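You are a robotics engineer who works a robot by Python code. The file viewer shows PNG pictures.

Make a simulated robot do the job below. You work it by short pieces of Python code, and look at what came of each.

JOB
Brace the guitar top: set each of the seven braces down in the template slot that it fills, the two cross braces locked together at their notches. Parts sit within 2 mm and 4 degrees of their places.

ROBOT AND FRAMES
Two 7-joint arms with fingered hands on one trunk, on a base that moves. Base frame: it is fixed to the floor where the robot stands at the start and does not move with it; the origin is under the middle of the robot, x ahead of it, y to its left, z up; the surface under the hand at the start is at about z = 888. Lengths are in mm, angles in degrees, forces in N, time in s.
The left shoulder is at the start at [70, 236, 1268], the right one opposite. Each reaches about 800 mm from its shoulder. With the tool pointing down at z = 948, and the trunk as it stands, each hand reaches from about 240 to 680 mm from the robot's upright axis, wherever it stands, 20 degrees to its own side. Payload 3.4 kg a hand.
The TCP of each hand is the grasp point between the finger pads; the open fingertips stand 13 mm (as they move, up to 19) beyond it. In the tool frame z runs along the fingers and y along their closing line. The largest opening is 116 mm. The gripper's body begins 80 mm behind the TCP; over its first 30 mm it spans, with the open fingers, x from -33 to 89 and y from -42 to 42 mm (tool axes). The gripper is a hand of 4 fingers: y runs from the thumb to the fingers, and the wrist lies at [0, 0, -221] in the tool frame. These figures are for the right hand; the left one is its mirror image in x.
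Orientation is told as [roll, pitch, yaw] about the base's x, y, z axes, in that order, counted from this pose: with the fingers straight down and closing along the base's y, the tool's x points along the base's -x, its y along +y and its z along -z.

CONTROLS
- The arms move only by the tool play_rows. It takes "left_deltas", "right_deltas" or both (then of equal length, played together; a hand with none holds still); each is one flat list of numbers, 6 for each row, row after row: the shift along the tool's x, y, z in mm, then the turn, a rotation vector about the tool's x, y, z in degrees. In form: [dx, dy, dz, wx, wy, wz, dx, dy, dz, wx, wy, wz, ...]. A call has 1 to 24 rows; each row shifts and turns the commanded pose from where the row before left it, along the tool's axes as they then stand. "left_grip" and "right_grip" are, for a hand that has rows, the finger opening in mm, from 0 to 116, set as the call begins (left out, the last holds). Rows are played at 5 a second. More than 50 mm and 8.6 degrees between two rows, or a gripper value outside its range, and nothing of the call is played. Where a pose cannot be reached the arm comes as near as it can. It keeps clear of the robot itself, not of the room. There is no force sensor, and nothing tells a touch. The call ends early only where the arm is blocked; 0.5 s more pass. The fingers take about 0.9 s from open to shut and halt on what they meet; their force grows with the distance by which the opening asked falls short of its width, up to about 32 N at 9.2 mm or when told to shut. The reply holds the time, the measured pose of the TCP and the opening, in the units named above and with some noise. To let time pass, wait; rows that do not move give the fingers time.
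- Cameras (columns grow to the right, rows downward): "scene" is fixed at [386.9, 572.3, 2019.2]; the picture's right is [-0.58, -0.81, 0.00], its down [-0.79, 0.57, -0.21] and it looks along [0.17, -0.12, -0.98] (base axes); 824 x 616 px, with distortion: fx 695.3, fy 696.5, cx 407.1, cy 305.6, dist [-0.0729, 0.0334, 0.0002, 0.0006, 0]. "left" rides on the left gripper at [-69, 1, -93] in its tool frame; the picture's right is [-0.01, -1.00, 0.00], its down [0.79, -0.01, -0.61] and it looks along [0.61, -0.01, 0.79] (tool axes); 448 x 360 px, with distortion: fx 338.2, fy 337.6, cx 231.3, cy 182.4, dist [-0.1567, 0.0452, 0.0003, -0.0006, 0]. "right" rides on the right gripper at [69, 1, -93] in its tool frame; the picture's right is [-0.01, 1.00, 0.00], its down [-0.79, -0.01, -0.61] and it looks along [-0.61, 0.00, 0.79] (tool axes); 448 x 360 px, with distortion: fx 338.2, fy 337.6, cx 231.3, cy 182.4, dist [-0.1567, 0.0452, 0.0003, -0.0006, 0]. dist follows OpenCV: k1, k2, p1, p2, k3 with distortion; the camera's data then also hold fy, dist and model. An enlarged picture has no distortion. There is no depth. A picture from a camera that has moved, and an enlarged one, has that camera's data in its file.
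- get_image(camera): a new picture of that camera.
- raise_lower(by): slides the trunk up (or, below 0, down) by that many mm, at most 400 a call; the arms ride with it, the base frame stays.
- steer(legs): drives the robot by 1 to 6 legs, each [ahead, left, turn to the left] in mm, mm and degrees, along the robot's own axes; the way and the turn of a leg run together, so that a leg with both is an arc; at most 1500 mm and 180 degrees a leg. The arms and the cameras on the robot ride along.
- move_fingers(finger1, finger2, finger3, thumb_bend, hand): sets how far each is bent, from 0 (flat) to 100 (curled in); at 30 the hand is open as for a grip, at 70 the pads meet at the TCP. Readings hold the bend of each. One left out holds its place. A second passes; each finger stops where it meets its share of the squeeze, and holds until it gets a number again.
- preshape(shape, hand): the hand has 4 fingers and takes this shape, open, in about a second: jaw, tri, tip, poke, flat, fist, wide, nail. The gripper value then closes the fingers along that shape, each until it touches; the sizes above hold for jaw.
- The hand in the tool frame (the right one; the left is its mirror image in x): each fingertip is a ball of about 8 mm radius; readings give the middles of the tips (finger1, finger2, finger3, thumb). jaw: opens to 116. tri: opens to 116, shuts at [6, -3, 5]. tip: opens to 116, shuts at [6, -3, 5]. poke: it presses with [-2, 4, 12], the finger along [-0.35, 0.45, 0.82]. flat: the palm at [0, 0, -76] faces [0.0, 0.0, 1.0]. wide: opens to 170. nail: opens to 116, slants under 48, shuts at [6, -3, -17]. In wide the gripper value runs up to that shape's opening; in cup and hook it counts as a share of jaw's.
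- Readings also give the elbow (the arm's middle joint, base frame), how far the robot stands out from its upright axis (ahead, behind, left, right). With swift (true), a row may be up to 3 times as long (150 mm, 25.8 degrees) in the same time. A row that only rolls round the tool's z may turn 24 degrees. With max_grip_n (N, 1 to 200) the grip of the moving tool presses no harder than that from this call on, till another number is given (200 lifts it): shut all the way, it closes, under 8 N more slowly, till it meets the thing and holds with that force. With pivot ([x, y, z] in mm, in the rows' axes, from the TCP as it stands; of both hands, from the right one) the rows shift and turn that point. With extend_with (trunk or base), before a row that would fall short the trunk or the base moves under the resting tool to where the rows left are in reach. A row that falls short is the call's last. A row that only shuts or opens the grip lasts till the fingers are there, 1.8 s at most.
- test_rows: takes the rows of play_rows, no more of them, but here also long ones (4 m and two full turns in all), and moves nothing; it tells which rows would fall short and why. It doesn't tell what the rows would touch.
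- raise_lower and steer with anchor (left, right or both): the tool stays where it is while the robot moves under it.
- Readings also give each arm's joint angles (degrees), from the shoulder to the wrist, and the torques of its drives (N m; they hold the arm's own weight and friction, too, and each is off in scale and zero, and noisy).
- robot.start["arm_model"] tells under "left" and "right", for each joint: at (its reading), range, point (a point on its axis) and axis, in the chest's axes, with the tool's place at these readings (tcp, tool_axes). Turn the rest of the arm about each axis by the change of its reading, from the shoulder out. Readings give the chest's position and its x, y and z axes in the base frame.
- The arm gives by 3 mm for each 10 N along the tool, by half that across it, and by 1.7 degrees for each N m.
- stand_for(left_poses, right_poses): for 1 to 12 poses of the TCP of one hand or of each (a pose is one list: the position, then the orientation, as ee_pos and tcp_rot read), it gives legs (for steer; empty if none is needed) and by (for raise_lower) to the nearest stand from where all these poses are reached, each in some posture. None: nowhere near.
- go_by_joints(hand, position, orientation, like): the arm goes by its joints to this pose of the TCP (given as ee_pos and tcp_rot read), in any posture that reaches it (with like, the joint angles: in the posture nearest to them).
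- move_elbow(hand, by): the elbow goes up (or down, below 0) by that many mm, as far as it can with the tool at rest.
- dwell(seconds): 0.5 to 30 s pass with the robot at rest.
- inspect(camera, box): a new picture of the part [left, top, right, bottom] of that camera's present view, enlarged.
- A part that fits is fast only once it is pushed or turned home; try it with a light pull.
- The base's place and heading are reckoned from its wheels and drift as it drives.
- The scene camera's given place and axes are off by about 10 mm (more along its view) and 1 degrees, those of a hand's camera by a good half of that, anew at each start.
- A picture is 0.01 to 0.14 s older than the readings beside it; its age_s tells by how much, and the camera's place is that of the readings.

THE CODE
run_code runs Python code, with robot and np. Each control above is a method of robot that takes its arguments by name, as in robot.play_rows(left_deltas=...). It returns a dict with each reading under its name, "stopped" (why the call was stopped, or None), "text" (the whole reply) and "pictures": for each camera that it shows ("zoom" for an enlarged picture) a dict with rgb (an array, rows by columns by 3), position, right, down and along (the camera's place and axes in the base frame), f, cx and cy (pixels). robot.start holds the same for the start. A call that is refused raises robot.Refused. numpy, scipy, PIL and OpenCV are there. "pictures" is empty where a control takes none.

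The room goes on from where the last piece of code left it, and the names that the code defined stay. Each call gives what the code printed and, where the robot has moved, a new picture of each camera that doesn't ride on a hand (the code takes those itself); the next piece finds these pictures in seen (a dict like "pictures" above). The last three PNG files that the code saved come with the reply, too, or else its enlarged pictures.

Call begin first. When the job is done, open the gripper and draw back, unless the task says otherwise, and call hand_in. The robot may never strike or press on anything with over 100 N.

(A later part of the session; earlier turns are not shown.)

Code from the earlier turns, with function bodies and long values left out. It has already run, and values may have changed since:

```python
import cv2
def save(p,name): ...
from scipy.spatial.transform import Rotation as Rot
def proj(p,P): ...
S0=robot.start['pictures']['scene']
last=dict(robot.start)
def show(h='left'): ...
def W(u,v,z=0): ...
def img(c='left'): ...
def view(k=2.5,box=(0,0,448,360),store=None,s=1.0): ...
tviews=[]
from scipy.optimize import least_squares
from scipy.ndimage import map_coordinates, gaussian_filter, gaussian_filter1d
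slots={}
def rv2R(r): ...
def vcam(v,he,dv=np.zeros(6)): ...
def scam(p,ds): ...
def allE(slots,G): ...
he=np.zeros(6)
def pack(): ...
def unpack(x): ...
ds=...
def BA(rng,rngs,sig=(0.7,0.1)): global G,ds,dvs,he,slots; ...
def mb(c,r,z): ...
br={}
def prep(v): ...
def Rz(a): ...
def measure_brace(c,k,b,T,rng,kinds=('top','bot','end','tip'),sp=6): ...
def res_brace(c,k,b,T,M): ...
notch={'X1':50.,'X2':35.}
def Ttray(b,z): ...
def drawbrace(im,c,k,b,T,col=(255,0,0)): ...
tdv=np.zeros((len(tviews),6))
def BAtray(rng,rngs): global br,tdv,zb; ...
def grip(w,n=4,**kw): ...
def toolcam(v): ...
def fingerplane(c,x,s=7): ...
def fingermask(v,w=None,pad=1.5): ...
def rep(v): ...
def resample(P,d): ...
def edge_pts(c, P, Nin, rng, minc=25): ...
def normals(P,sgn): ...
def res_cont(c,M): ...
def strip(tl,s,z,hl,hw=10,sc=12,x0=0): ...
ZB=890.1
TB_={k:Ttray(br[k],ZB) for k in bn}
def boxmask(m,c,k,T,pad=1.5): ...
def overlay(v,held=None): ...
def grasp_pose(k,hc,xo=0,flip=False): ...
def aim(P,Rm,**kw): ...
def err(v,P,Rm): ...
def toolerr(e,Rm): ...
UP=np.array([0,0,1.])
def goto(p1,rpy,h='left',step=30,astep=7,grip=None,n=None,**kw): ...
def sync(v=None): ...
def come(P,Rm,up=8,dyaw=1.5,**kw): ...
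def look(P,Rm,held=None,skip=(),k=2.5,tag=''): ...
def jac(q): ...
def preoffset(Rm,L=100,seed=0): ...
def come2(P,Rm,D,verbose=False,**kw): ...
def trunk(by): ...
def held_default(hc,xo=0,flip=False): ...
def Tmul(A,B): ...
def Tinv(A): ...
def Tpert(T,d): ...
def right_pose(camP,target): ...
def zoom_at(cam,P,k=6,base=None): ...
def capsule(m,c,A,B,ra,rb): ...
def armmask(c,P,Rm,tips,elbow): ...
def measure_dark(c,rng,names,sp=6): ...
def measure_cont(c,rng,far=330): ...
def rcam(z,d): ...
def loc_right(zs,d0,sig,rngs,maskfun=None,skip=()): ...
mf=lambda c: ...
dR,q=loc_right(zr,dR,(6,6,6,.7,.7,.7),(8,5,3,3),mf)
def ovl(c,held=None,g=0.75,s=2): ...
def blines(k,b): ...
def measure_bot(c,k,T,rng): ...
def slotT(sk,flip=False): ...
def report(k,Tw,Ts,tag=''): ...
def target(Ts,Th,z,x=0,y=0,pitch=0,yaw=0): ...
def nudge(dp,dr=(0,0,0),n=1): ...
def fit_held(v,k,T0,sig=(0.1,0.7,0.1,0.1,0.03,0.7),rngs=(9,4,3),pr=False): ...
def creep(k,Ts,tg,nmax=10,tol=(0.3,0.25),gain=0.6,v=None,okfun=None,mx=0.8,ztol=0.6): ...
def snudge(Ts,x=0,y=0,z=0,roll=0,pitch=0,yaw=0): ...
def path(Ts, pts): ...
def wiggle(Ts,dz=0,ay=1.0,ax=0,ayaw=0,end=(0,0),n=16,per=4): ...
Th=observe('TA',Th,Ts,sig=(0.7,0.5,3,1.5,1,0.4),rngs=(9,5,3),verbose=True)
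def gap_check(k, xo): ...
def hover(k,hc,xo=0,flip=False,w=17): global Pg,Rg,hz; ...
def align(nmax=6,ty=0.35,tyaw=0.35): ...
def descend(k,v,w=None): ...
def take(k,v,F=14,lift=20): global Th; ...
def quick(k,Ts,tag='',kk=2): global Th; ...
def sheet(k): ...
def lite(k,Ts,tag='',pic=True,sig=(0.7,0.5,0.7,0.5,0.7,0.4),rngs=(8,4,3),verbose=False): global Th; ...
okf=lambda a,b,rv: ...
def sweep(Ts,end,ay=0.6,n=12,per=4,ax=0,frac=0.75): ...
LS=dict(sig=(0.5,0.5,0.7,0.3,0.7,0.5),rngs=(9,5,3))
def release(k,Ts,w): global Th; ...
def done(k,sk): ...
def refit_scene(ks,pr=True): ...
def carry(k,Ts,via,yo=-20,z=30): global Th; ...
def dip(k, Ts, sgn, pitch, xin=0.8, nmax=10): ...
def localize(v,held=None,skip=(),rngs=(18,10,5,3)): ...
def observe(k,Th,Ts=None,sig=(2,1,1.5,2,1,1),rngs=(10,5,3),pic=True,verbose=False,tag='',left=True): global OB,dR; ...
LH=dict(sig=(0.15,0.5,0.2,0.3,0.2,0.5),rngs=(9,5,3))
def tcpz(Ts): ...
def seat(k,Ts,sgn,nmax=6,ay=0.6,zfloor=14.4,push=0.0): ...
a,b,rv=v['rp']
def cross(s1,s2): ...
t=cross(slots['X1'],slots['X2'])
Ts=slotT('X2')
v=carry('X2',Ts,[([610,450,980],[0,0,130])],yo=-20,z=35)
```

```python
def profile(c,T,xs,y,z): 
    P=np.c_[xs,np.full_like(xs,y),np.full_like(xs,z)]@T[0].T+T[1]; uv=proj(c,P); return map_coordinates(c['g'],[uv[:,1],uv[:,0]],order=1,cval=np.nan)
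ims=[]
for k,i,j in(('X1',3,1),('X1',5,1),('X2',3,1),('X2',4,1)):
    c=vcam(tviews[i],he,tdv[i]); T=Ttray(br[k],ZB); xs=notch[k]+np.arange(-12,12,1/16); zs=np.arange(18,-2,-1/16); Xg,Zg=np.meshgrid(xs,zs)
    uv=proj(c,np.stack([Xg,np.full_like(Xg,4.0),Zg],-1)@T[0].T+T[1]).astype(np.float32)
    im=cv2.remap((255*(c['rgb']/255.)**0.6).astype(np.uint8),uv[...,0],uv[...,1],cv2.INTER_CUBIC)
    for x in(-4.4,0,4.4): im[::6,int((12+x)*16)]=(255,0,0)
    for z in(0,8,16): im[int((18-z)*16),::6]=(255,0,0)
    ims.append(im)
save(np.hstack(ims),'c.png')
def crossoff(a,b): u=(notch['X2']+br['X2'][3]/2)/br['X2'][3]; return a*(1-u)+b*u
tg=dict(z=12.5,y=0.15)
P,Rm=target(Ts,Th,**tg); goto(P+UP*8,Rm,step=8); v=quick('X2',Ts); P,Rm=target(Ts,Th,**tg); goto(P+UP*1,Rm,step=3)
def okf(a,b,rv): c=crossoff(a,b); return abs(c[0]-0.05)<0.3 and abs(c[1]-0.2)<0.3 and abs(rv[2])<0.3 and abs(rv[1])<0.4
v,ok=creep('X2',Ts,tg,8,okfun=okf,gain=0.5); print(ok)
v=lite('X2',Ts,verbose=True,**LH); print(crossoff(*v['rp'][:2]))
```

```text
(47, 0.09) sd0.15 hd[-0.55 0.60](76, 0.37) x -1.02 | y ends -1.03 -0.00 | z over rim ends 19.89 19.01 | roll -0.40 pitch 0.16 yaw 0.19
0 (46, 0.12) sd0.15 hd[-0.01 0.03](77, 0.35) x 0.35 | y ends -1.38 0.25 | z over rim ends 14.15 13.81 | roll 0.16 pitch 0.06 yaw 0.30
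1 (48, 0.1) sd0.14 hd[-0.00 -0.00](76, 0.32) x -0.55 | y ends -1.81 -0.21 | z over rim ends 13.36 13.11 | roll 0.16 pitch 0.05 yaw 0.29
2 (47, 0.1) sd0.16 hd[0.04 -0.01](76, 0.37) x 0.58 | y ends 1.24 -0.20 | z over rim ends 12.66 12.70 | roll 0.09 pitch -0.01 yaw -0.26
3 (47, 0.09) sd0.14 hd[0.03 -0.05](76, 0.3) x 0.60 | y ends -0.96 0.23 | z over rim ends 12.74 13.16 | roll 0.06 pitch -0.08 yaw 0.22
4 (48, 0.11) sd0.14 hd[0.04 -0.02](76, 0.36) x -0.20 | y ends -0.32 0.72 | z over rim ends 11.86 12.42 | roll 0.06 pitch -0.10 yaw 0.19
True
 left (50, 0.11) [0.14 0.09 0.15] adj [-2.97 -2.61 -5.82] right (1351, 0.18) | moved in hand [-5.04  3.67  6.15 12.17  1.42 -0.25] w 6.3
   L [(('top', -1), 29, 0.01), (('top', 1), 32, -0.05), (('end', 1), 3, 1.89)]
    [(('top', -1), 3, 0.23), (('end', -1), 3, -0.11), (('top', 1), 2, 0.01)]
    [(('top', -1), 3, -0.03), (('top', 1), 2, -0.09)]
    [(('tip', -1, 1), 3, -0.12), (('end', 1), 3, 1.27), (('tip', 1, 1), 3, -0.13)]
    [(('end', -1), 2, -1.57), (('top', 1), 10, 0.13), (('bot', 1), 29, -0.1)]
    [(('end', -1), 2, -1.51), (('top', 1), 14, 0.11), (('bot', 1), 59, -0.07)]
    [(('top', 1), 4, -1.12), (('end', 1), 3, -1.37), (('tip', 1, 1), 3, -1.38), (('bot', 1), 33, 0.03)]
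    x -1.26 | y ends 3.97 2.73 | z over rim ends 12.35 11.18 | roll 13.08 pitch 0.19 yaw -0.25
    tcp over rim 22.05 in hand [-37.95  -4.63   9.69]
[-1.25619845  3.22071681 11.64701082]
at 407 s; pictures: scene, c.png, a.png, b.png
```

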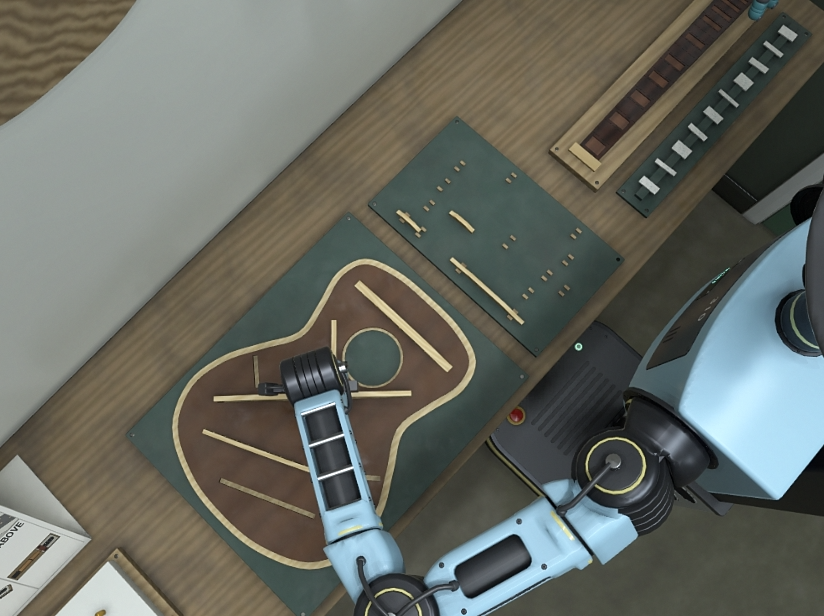

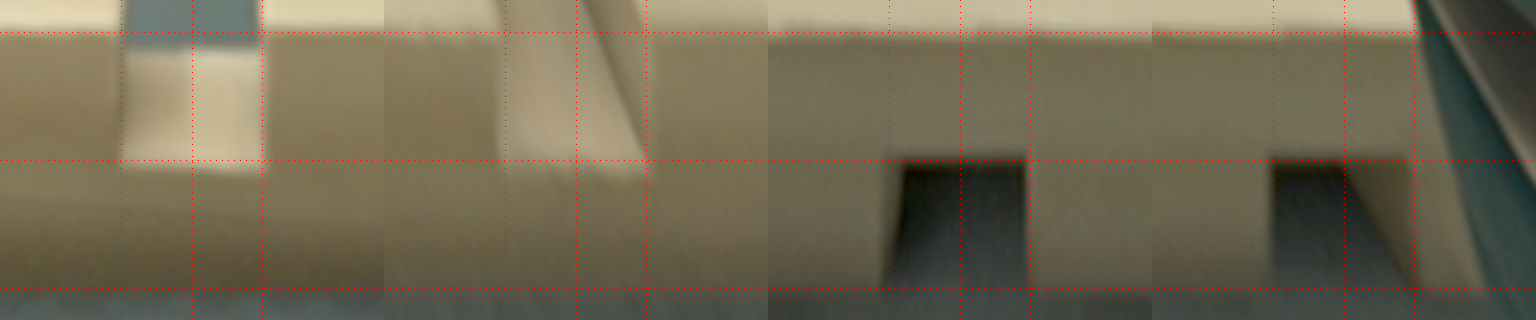

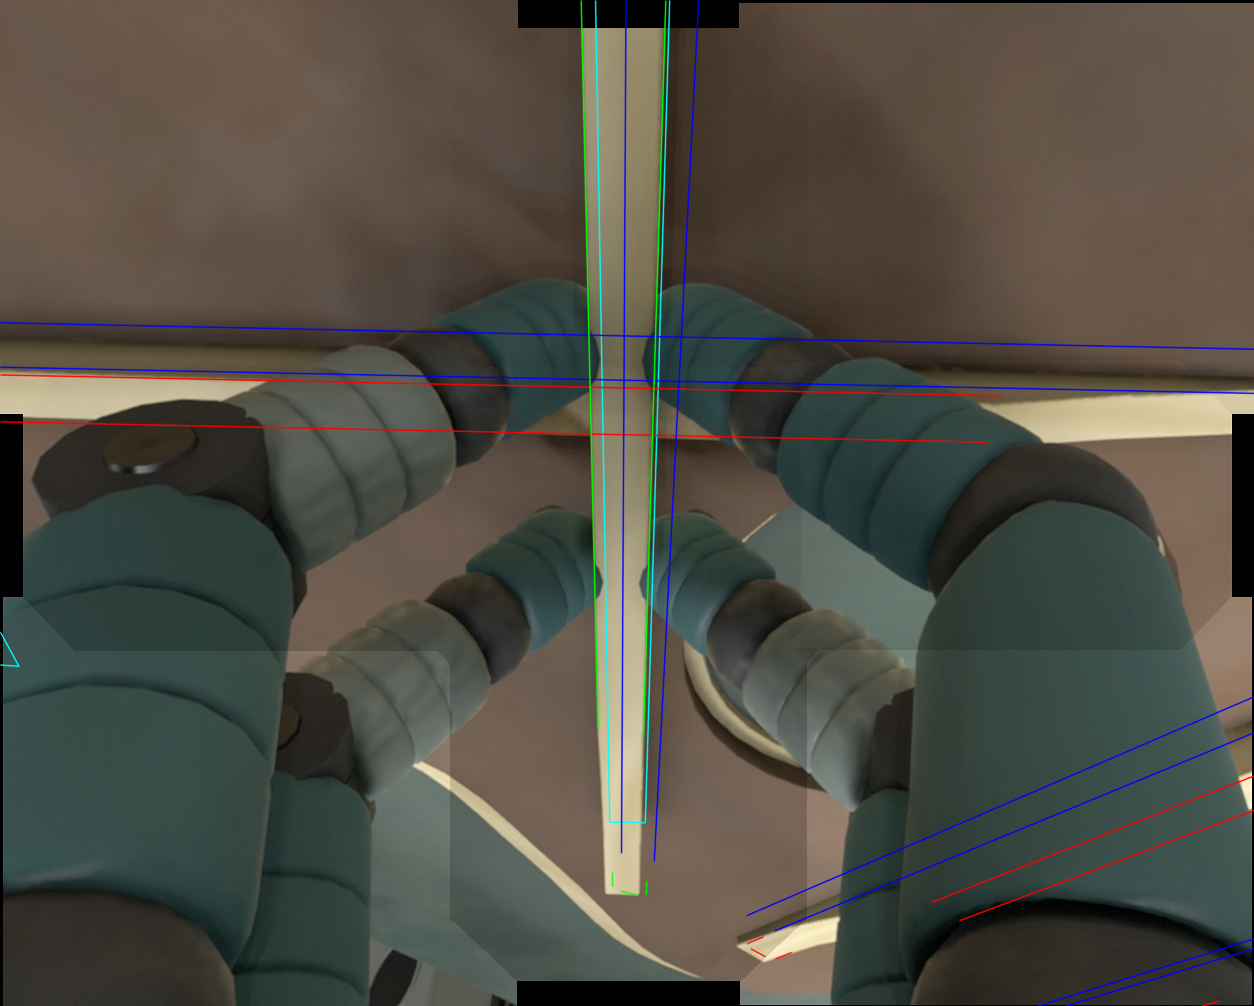

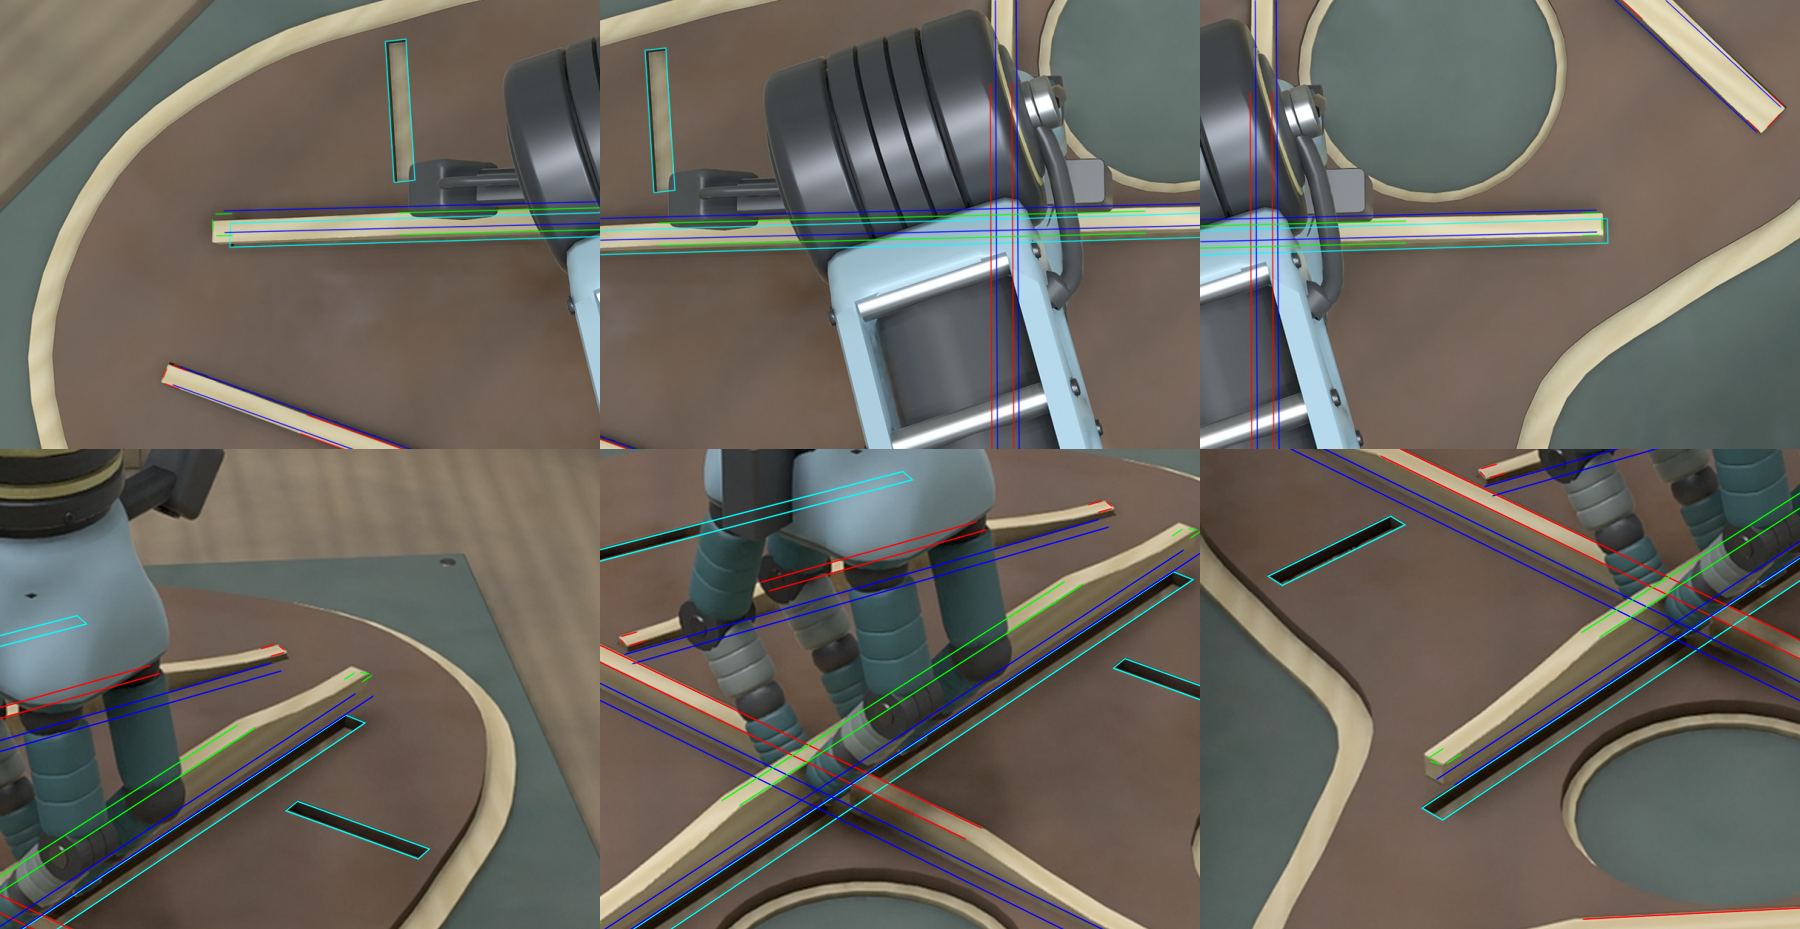

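```python
def rob(r,c): return np.sign(r)*c*np.sqrt(np.log1p((r/c)**2))
def observe(k,Th,Ts=None,sig=(2,1,1.5,2,1,1),rngs=(10,5,3),pic=True,verbose=False,tag='',left=True):
    global dR,OB
    v=view(s=0.6); localize(v,(k,Th),skip=(k,)); Tt=(v['R'],v['P']); Tw=Tmul(Tt,Th); L_=br[k][3]
    xs=[0] if L_<80 else ([-L_/2+30,L_/2-30] if L_<250 else [-L_/2+35,0,L_/2-35])
    pts=[Tw[0]@[x,0,8]+Tw[1] for x in xs]
    S1=scam(S0,ds); zs=[scam(zoom_at('scene',P,6,S1),ds) for P in pts]
    Rb=rcam(img('right'),dR); zr=[zoom_at('right',P,6,Rb) for P in pts]; zw=[zoom_at('right',W(640,v_,905),3,Rb) for v_ in(420,600)]
    def mf(c):
        m=armmask(c,v['P'],v['R'],v['tips'],last['left_elbow']); boxmask(m,c,k,Tw,3); return m
    d,q=loc_right(zr+zw,dR,(1.2,1.2,1.2,.12,.12,.12),(6,3,2),mf,skip=(k,))
    zr=[rcam(z,d) for z in zr]
    for c in zs+zr: c['mask']=armmask(c,v['P'],v['R'],v['tips'],last['left_elbow'])
    for c in zr:
        for kk in TB_:
            if kk!=k and (TB_[kk][1]-Tw[1])@c['along']<40: boxmask(c['mask'],c,kk,TB_[kk],0.3)
    cl=toolcam(v); cl['mask']=fingermask(v,pad=0.5); Lc=np.linalg.cholesky(v['info']).T
    def poses(x):
        dv=v['dv']+x[6:]; Tt=(rv2R(dv[3:])@v['pR'],v['pp']+dv[:3]); T=Tpert(Th,x[:6]); return Tt,T,Tmul(Tt,T)
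    x=np.zeros(12)
    for it,rng in enumerate((rngs[0],)+tuple(rngs)):
        Tt,T1,T=poses(x); Ml=measure_brace(cl,k,br[k],T1,rng*1.3,kinds=('top','end','tip'),sp=2)
        A=[(c,measure_brace(c,k,br[k],T,rng,kinds=('top','end','tip'),sp=2),0.4) for c in zs]
        rr=max(2,min(rng*0.6,5))
        if it>0: A+=[(c,measure_brace(c,k,br[k],T,rr,kinds=('top','end','tip'),sp=3)+(measure_bot(c,k,T,rr) if it>1 else []),0.6) for c in zr]
        wt=lambda M: np.concatenate([np.full(len(n),2.0 if key[0]=='end' else 1.0) for key,n in M]) if M else np.zeros(0)
        def f(x):
            Tt,T1,T=poses(x); r=np.concatenate([res_brace(cl,k,br[k],T1,Ml)*wt(Ml)/0.6]+[res_brace(c,k,br[k],T,M)*wt(M)/sg for c,M,sg in A])
            return np.r_[rob(r,max(1.5,rng/2)),x[:6]/np.array(sig),Lc@x[6:]]
        s=least_squares(f,x); x=s.x
    Tt,Th,Tw=poses(x); v['dv']=v['dv']+x[6:]; v['R'],v['P']=Tt; sync(v)
    print(tag,'left',v['q'],v['sd'][:3].round(2),'adj',x[6:9].round(2),'right',q,'| moved in hand',x[:6].round(2),'w',last['left_gripper_width'],'rms %.2f'%np.sqrt(np.mean(s.fun**2)))
    if verbose:
        print('   L',[(m[0],len(m[1]),round(float(np.median(res_brace(cl,k,br[k],Th,[m]))),2)) for m in Ml])
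        for c,M,sg in A: print('   ',[(m[0],len(m[1]),round(float(np.median(res_brace(c,k,br[k],Tw,[m]))),2)) for m in M])
    rep=report(k,Tw,Ts,'   ') if Ts is not None else None
    OB=dict(v=v,zs=zs,zr=zr,Tw=Tw,Th=Th,rep=rep)
    return Th
Th=(np.diag([1.,-1,-1])@rv2R([0.4,-0.31,-0.25]),np.array([-32.85,-1.0,15.85]))
Th=fit_held(OB['v'],'X2',Th,sig=(0.02,1,0.01,0.03,0.005,1),rngs=(14,7,3),pr=True)
v=lite('X2',Ts,verbose=True,**LH); print(crossoff(*v['rp'][:2]),v['dv'].round(2))
```

```text
held d [-0.01 -0.06  0.    0.    0.   -0.01] [(('top', -1), 32), (('tip', -1, 1), 3), (('top', 1), 33), (('end', 1), 3), (('tip', 1, 1), 3)] (74, 0.47)
 left (51, 0.11) [0.14 0.1  0.16] adj [-0.23  0.22 -0.01] right (1351, 0.18) | moved in hand [-0.5   0.22  0.3   0.7   0.14 -0.02] w 6.3 rms 0.70
   L [(('top', -1), 31, 0.41), (('tip', -1, 1), 3, -0.07), (('top', 1), 33, -0.42), (('end', 1), 3, 0.22), (('tip', 1, 1), 3, 0.17)]
    [(('top', -1), 3, 0.16), (('end', -1), 3, -0.76), (('tip', -1, -1), 3, 0.14), (('top', 1), 2, 0.14), (('tip', 1, -1), 3, 0.43)]
    [(('top', -1), 3, -0.12), (('top', 1), 4, -0.0)]
    [(('tip', -1, 1), 3, 0.03), (('top', 1), 2, 0.07), (('end', 1), 3, -0.02), (('tip', 1, 1), 3, -0.33)]
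    [(('top', -1), 5, 0.08), (('end', -1), 3, -0.58), (('tip', -1, -1), 3, -0.01), (('top', 1), 10, 0.1), (('tip', 1, -1), 3, 0.29), (('bot', 1), 30, -0.32)]
    [(('top', -1), 9, 0.17), (('end', -1), 3, -0.42), (('tip', -1, -1), 3, 0.03), (('top', 1), 13, 0.12), (('tip', 1, -1), 3, 0.17), (('bot', 1), 60, -0.22)]
    [(('top', -1), 4, 0.23), (('tip', -1, 1), 3, -0.49), (('top', 1), 4, -0.07), (('end', 1), 3, 0.18), (('tip', 1, 1), 3, -0.19), (('bot', 1), 31, -0.07)]
    x -0.84 | y ends -0.15 0.83 | z over rim ends 12.73 12.37 | roll 0.38 pitch 0.07 yaw 0.18
    tcp over rim 27.97 in hand [-33.36  -1.16  15.55]
[-0.83575701  0.44003496 12.51115076] [ 0.39  0.4  -0.31  0.05 -0.01  0.  ]
at 407 s; pictures: scene, a.png, b.png
```

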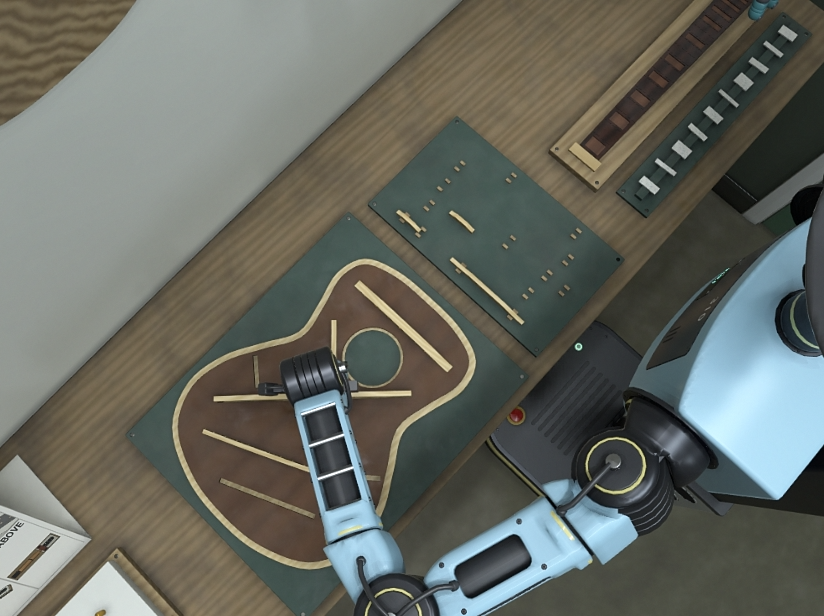

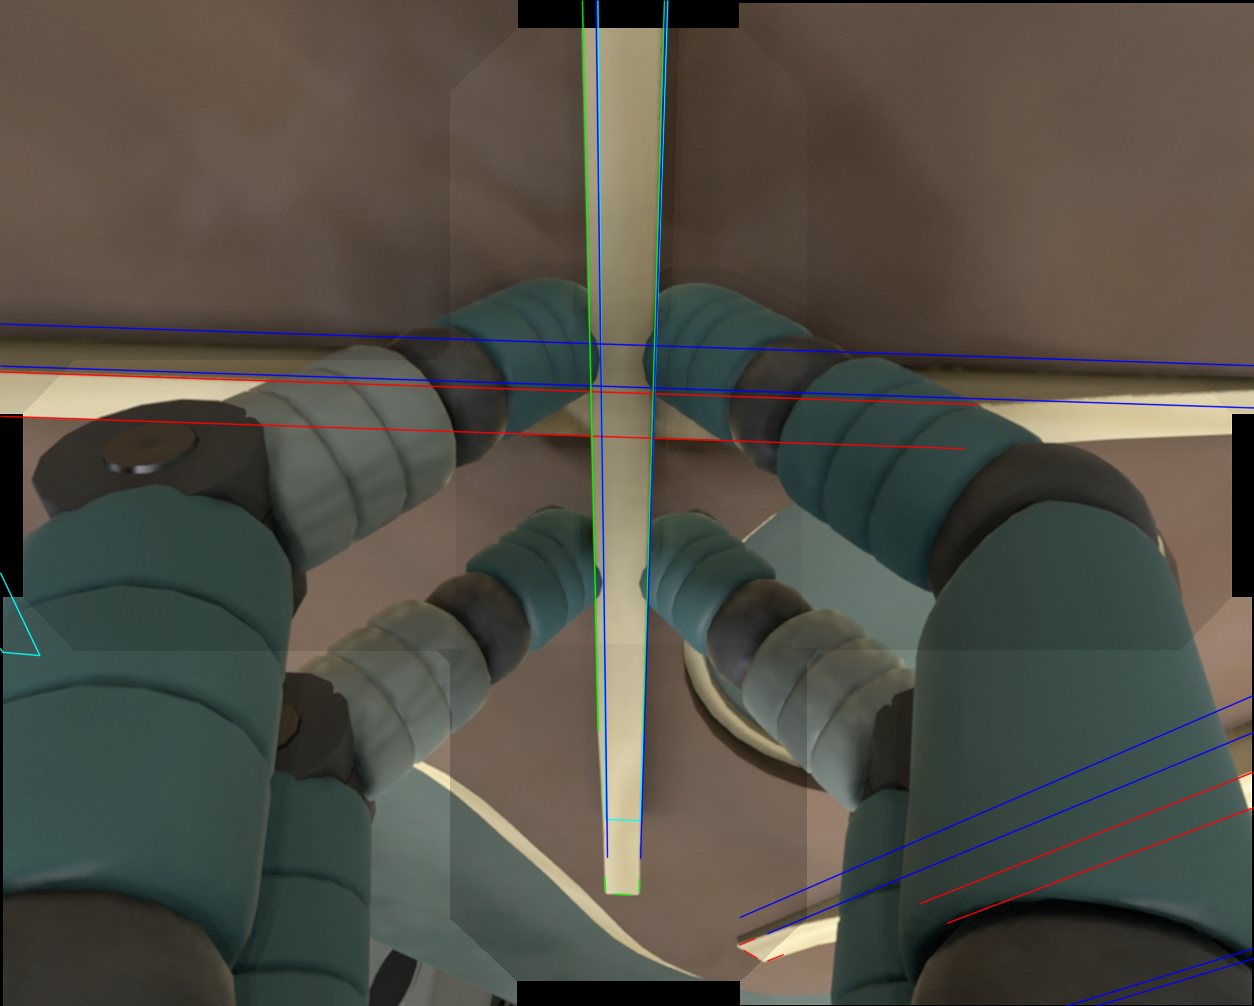

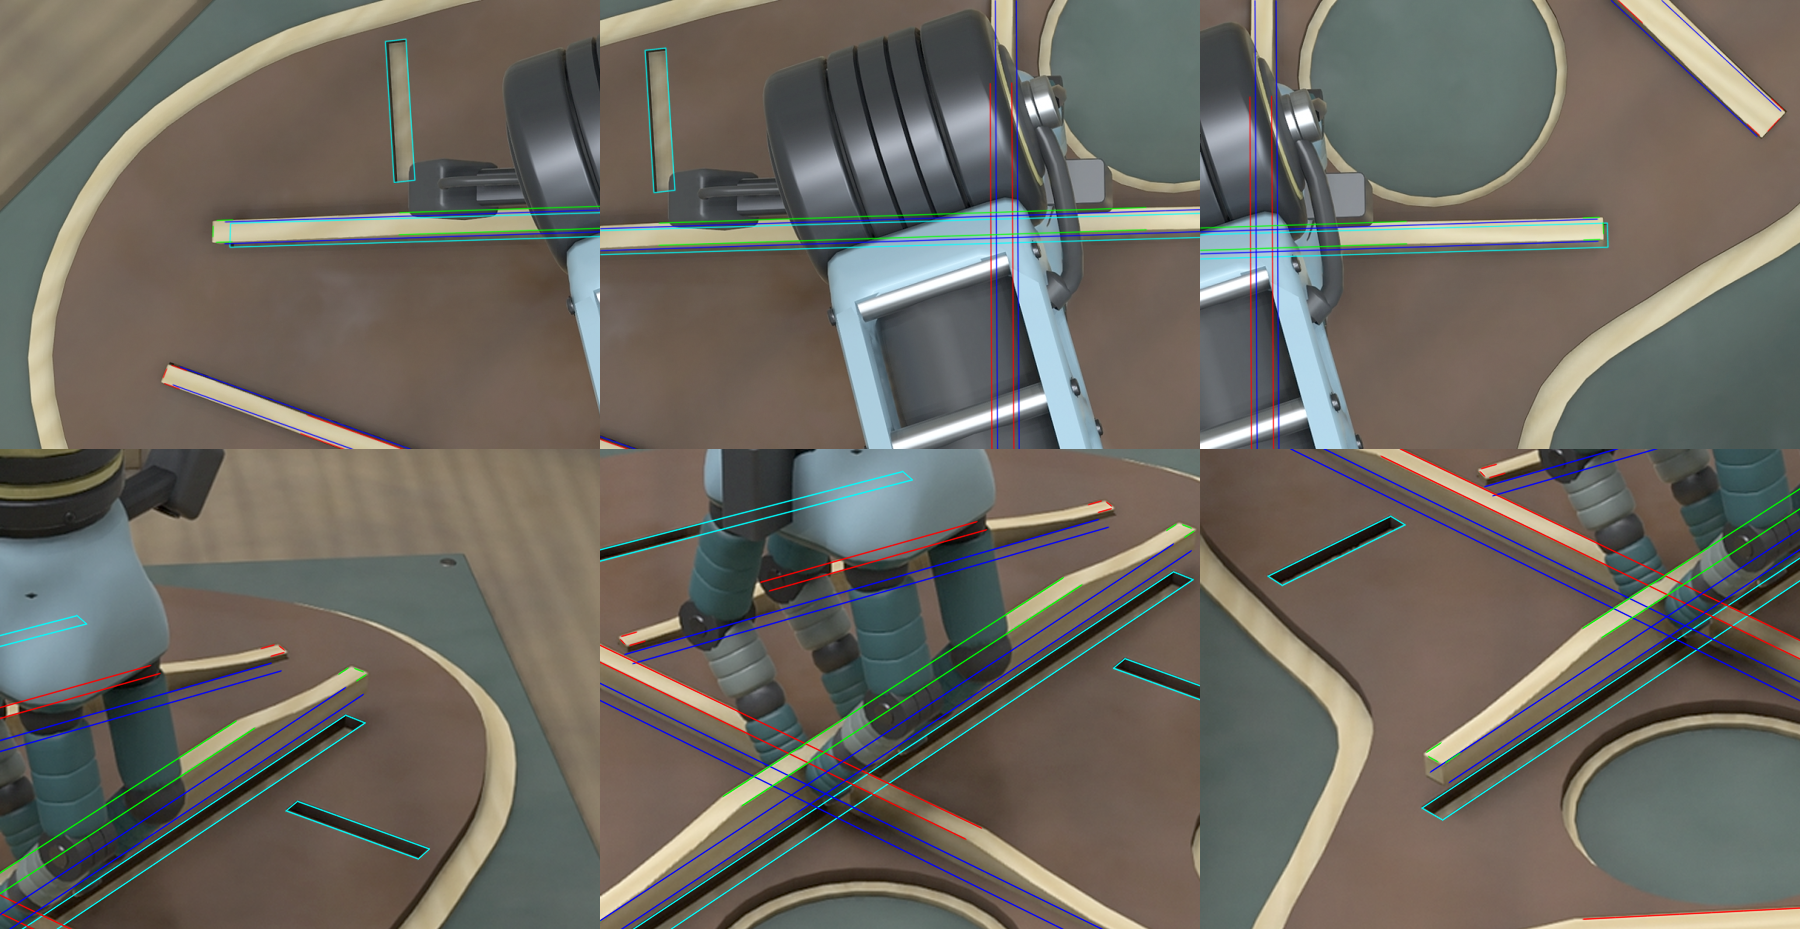

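```python
trunk(-8.3); v=lite('X2',Ts,pic=False,**LH); c=crossoff(*v['rp'][:2]); print(c.round(2))
for i in range(4):
    a,b,rv=v['rp']; c=crossoff(a,b)
    if abs(c[0]-0.05)<0.3 and abs(c[1]-0.2)<0.3 and abs(rv[2])<0.3: break
    snudge(Ts,x=0.7*(0.05-c[0]),y=0.7*(0.2-c[1]),z=0.5*(4.0-c[2]),yaw=-0.5*rv[2]); v=lite('X2',Ts,pic=False,**LH); print(crossoff(*v['rp'][:2]).round(2))
save(overlay(v,('X2',Th)),'a.png'); sheet('X2')
```

```text
left (67, 0.1) [0.06 0.1  0.15] adj [-0.29  0.29  0.03] right (1346, 0.19) | moved in hand [-0.21 -0.04  0.29 -0.12  0.05  0.  ] w 6.3 rms 0.70
    x -0.79 | y ends -0.28 0.83 | z over rim ends 4.62 4.22 | roll 0.23 pitch 0.07 yaw 0.20
    tcp over rim 19.58 in hand [-33.57  -1.12  15.26]
[-0.79  0.39  4.38]
 left (65, 0.1) [0.07 0.11 0.17] adj [-0.42  0.1  -0.35] right (1349, 0.19) | moved in hand [-0.08  0.04  0.13  0.25  0.06  0.01] w 6.3 rms 0.62
    x -0.70 | y ends 0.94 -0.70 | z over rim ends 4.78 4.60 | roll 0.47 pitch 0.03 yaw -0.30
    tcp over rim 19.78 in hand [-33.66  -1.16  15.13]
[-0.7  -0.05  4.67]
 left (61, 0.07) [0.07 0.1  0.17] adj [-0.41  0.1  -0.36] right (1342, 0.17) | moved in hand [-0.03  0.05  0.12  0.16  0.02 -0.05] w 6.2 rms 0.58
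    x 0.37 | y ends 0.53 -1.33 | z over rim ends 3.89 3.98 | roll 0.58 pitch -0.02 yaw -0.34
    tcp over rim 18.95 in hand [-33.69  -1.21  15.02]
[ 0.37 -0.59  3.94]
 left (66, 0.11) [0.06 0.09 0.15] adj [-0.42 -0.07 -0.53] right (1343, 0.18) | moved in hand [ 0.13  0.46 -0.15 -0.5  -0.44 -0.61] w 5.3 rms 0.74
    x 0.82 | y ends 2.38 -0.24 | z over rim ends 1.51 4.54 | roll 0.05 pitch -0.55 yaw -0.48
    tcp over rim 18.24 in hand [-33.55  -1.67  15.15]
[0.81 0.79 3.34]
 left (64, 0.08) [0.06 0.1  0.16] adj [-0.33 -0.02 -0.37] right (1344, 0.19) | moved in hand [ 0.09 -0.02 -0.22 -0.16 -0.09 -0.02] w 5.3 rms 0.67
    x -0.17 | y ends 2.00 -0.77 | z over rim ends 1.62 4.99 | roll -0.13 pitch -0.61 yaw -0.50
    tcp over rim 18.72 in hand [-33.46  -1.66  15.38]
[-0.18  0.33  3.65]
at 413 s; pictures: scene, a.png, b.png
```

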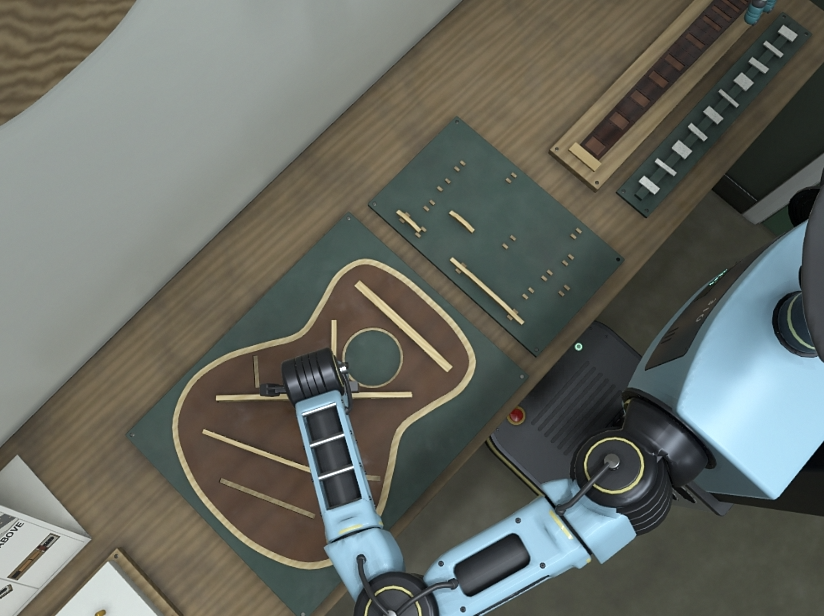

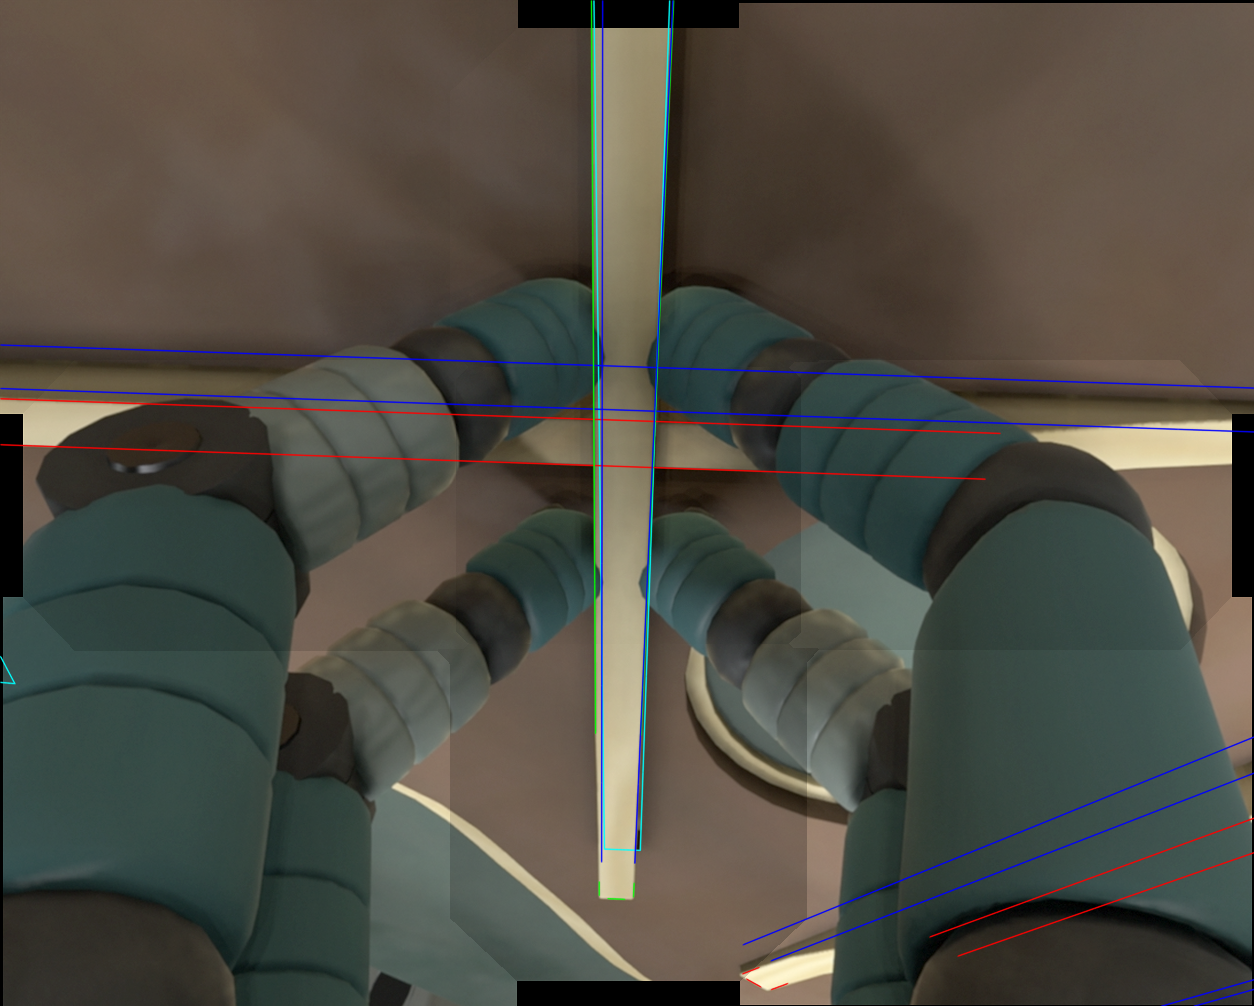

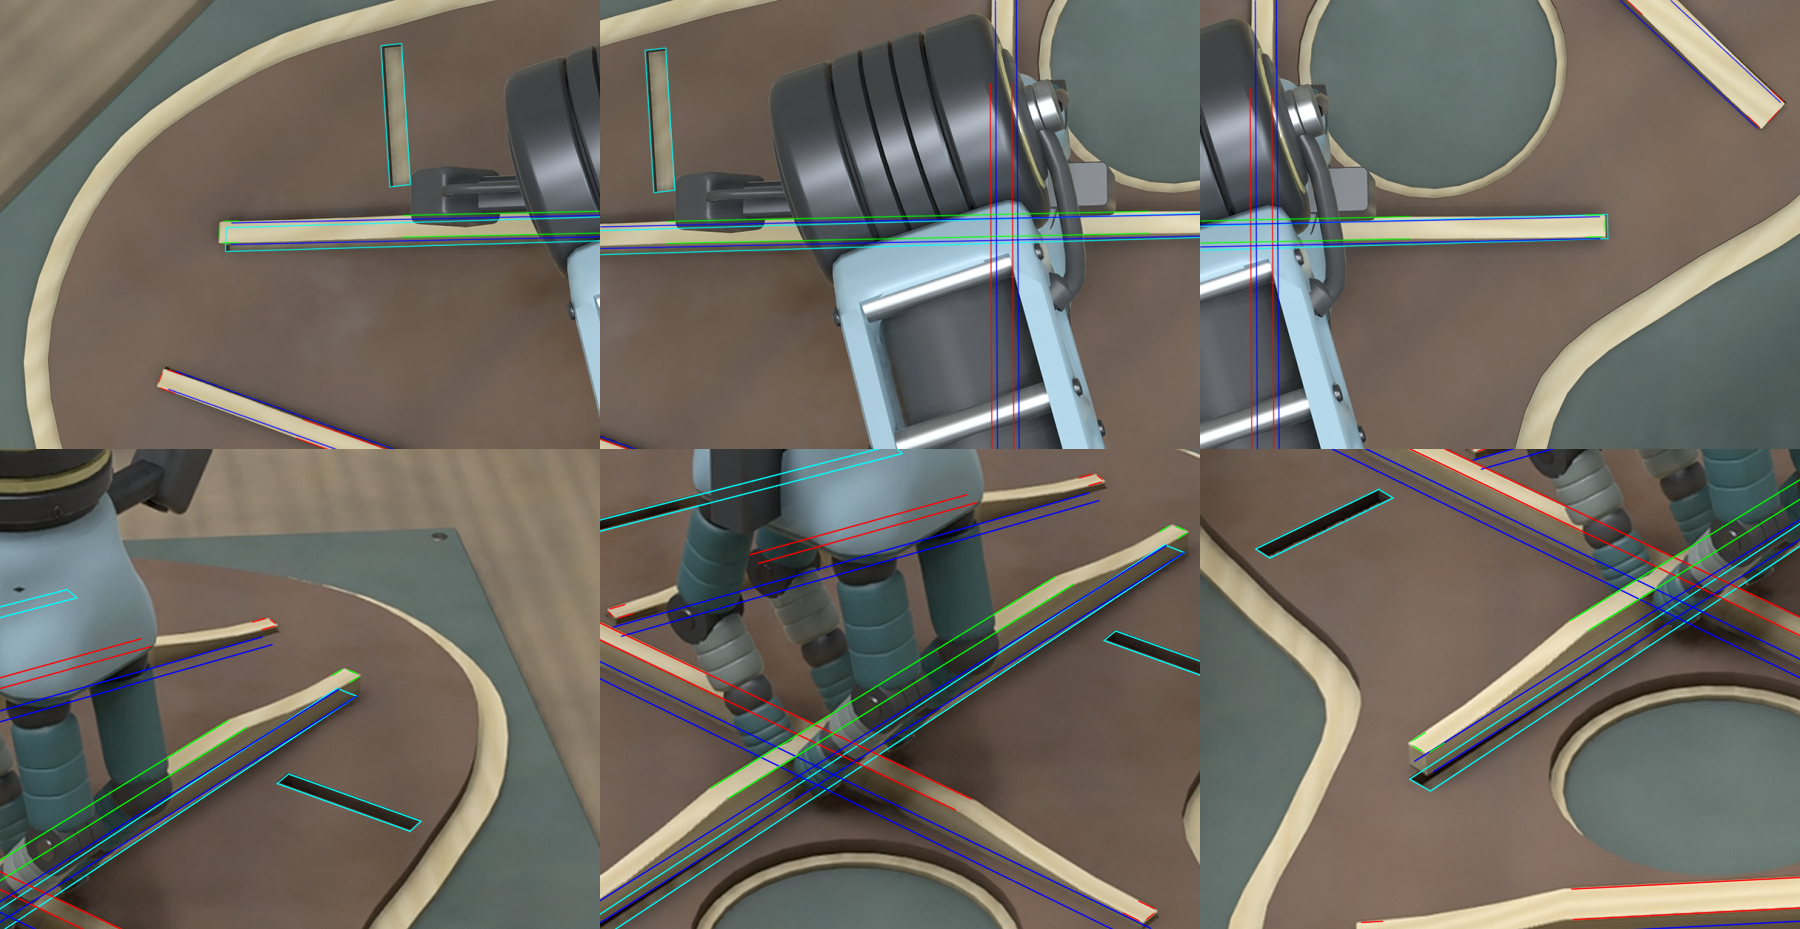

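```python
def sweep(Ts,end,ay=0.6,n=12,per=4,ax=0,frac=0.75,ayaw=0):
    end=np.r_[end,np.zeros(6-len(end))]; pts=[]
    for i in range(1,n+1):
        a=1-0.5*i/n if i<n else 0; u=min(1,i/(n*frac)); q=end*u; q[1]+=ay*a*np.sin(2*np.pi*i/per); q[0]+=ax*a*np.sin(np.pi*i/per); q[5]+=ayaw*a*np.sin(2*np.pi*i/(per*1.5)); pts.append(q)
    path(Ts,pts)
trunk(-1.5); v=lite('X2',Ts,pic=False,**LS); print(crossoff(*v['rp'][:2]).round(2))
a,b,rv=v['rp']; snudge(Ts,yaw=-rv[2],pitch=-rv[1]*0.4); v=lite('X2',Ts,**LS); print(crossoff(*v['rp'][:2]).round(2))
```

```text
left (66, 0.13) [0.07 0.09 0.15] adj [-0.37  0.26 -0.08] right (1349, 0.18) | moved in hand [-0.09 -0.08 -0.28 -0.2   0.17 -0.  ] w 5.3 rms 0.71
    x -0.27 | y ends 1.54 -1.30 | z over rim ends 1.15 2.61 | roll -0.27 pitch -0.26 yaw -0.52
    tcp over rim 17.47 in hand [-33.55  -1.59  15.65]
[-0.27 -0.17  2.03]
 left (68, 0.16) [0.07 0.09 0.14] adj [-0.36  0.24 -0.09] right (1349, 0.19) | moved in hand [-0.2  -0.3   0.12 -0.1  -0.11  0.34] w 5.8 rms 0.60
    x -0.22 | y ends -0.86 0.89 | z over rim ends 0.98 3.46 | roll -0.44 pitch -0.45 yaw 0.32
    tcp over rim 17.74 in hand [-33.75  -1.29  15.54]
[-0.22  0.2   2.47]
at 416 s; pictures: scene, a.png, b.png
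```

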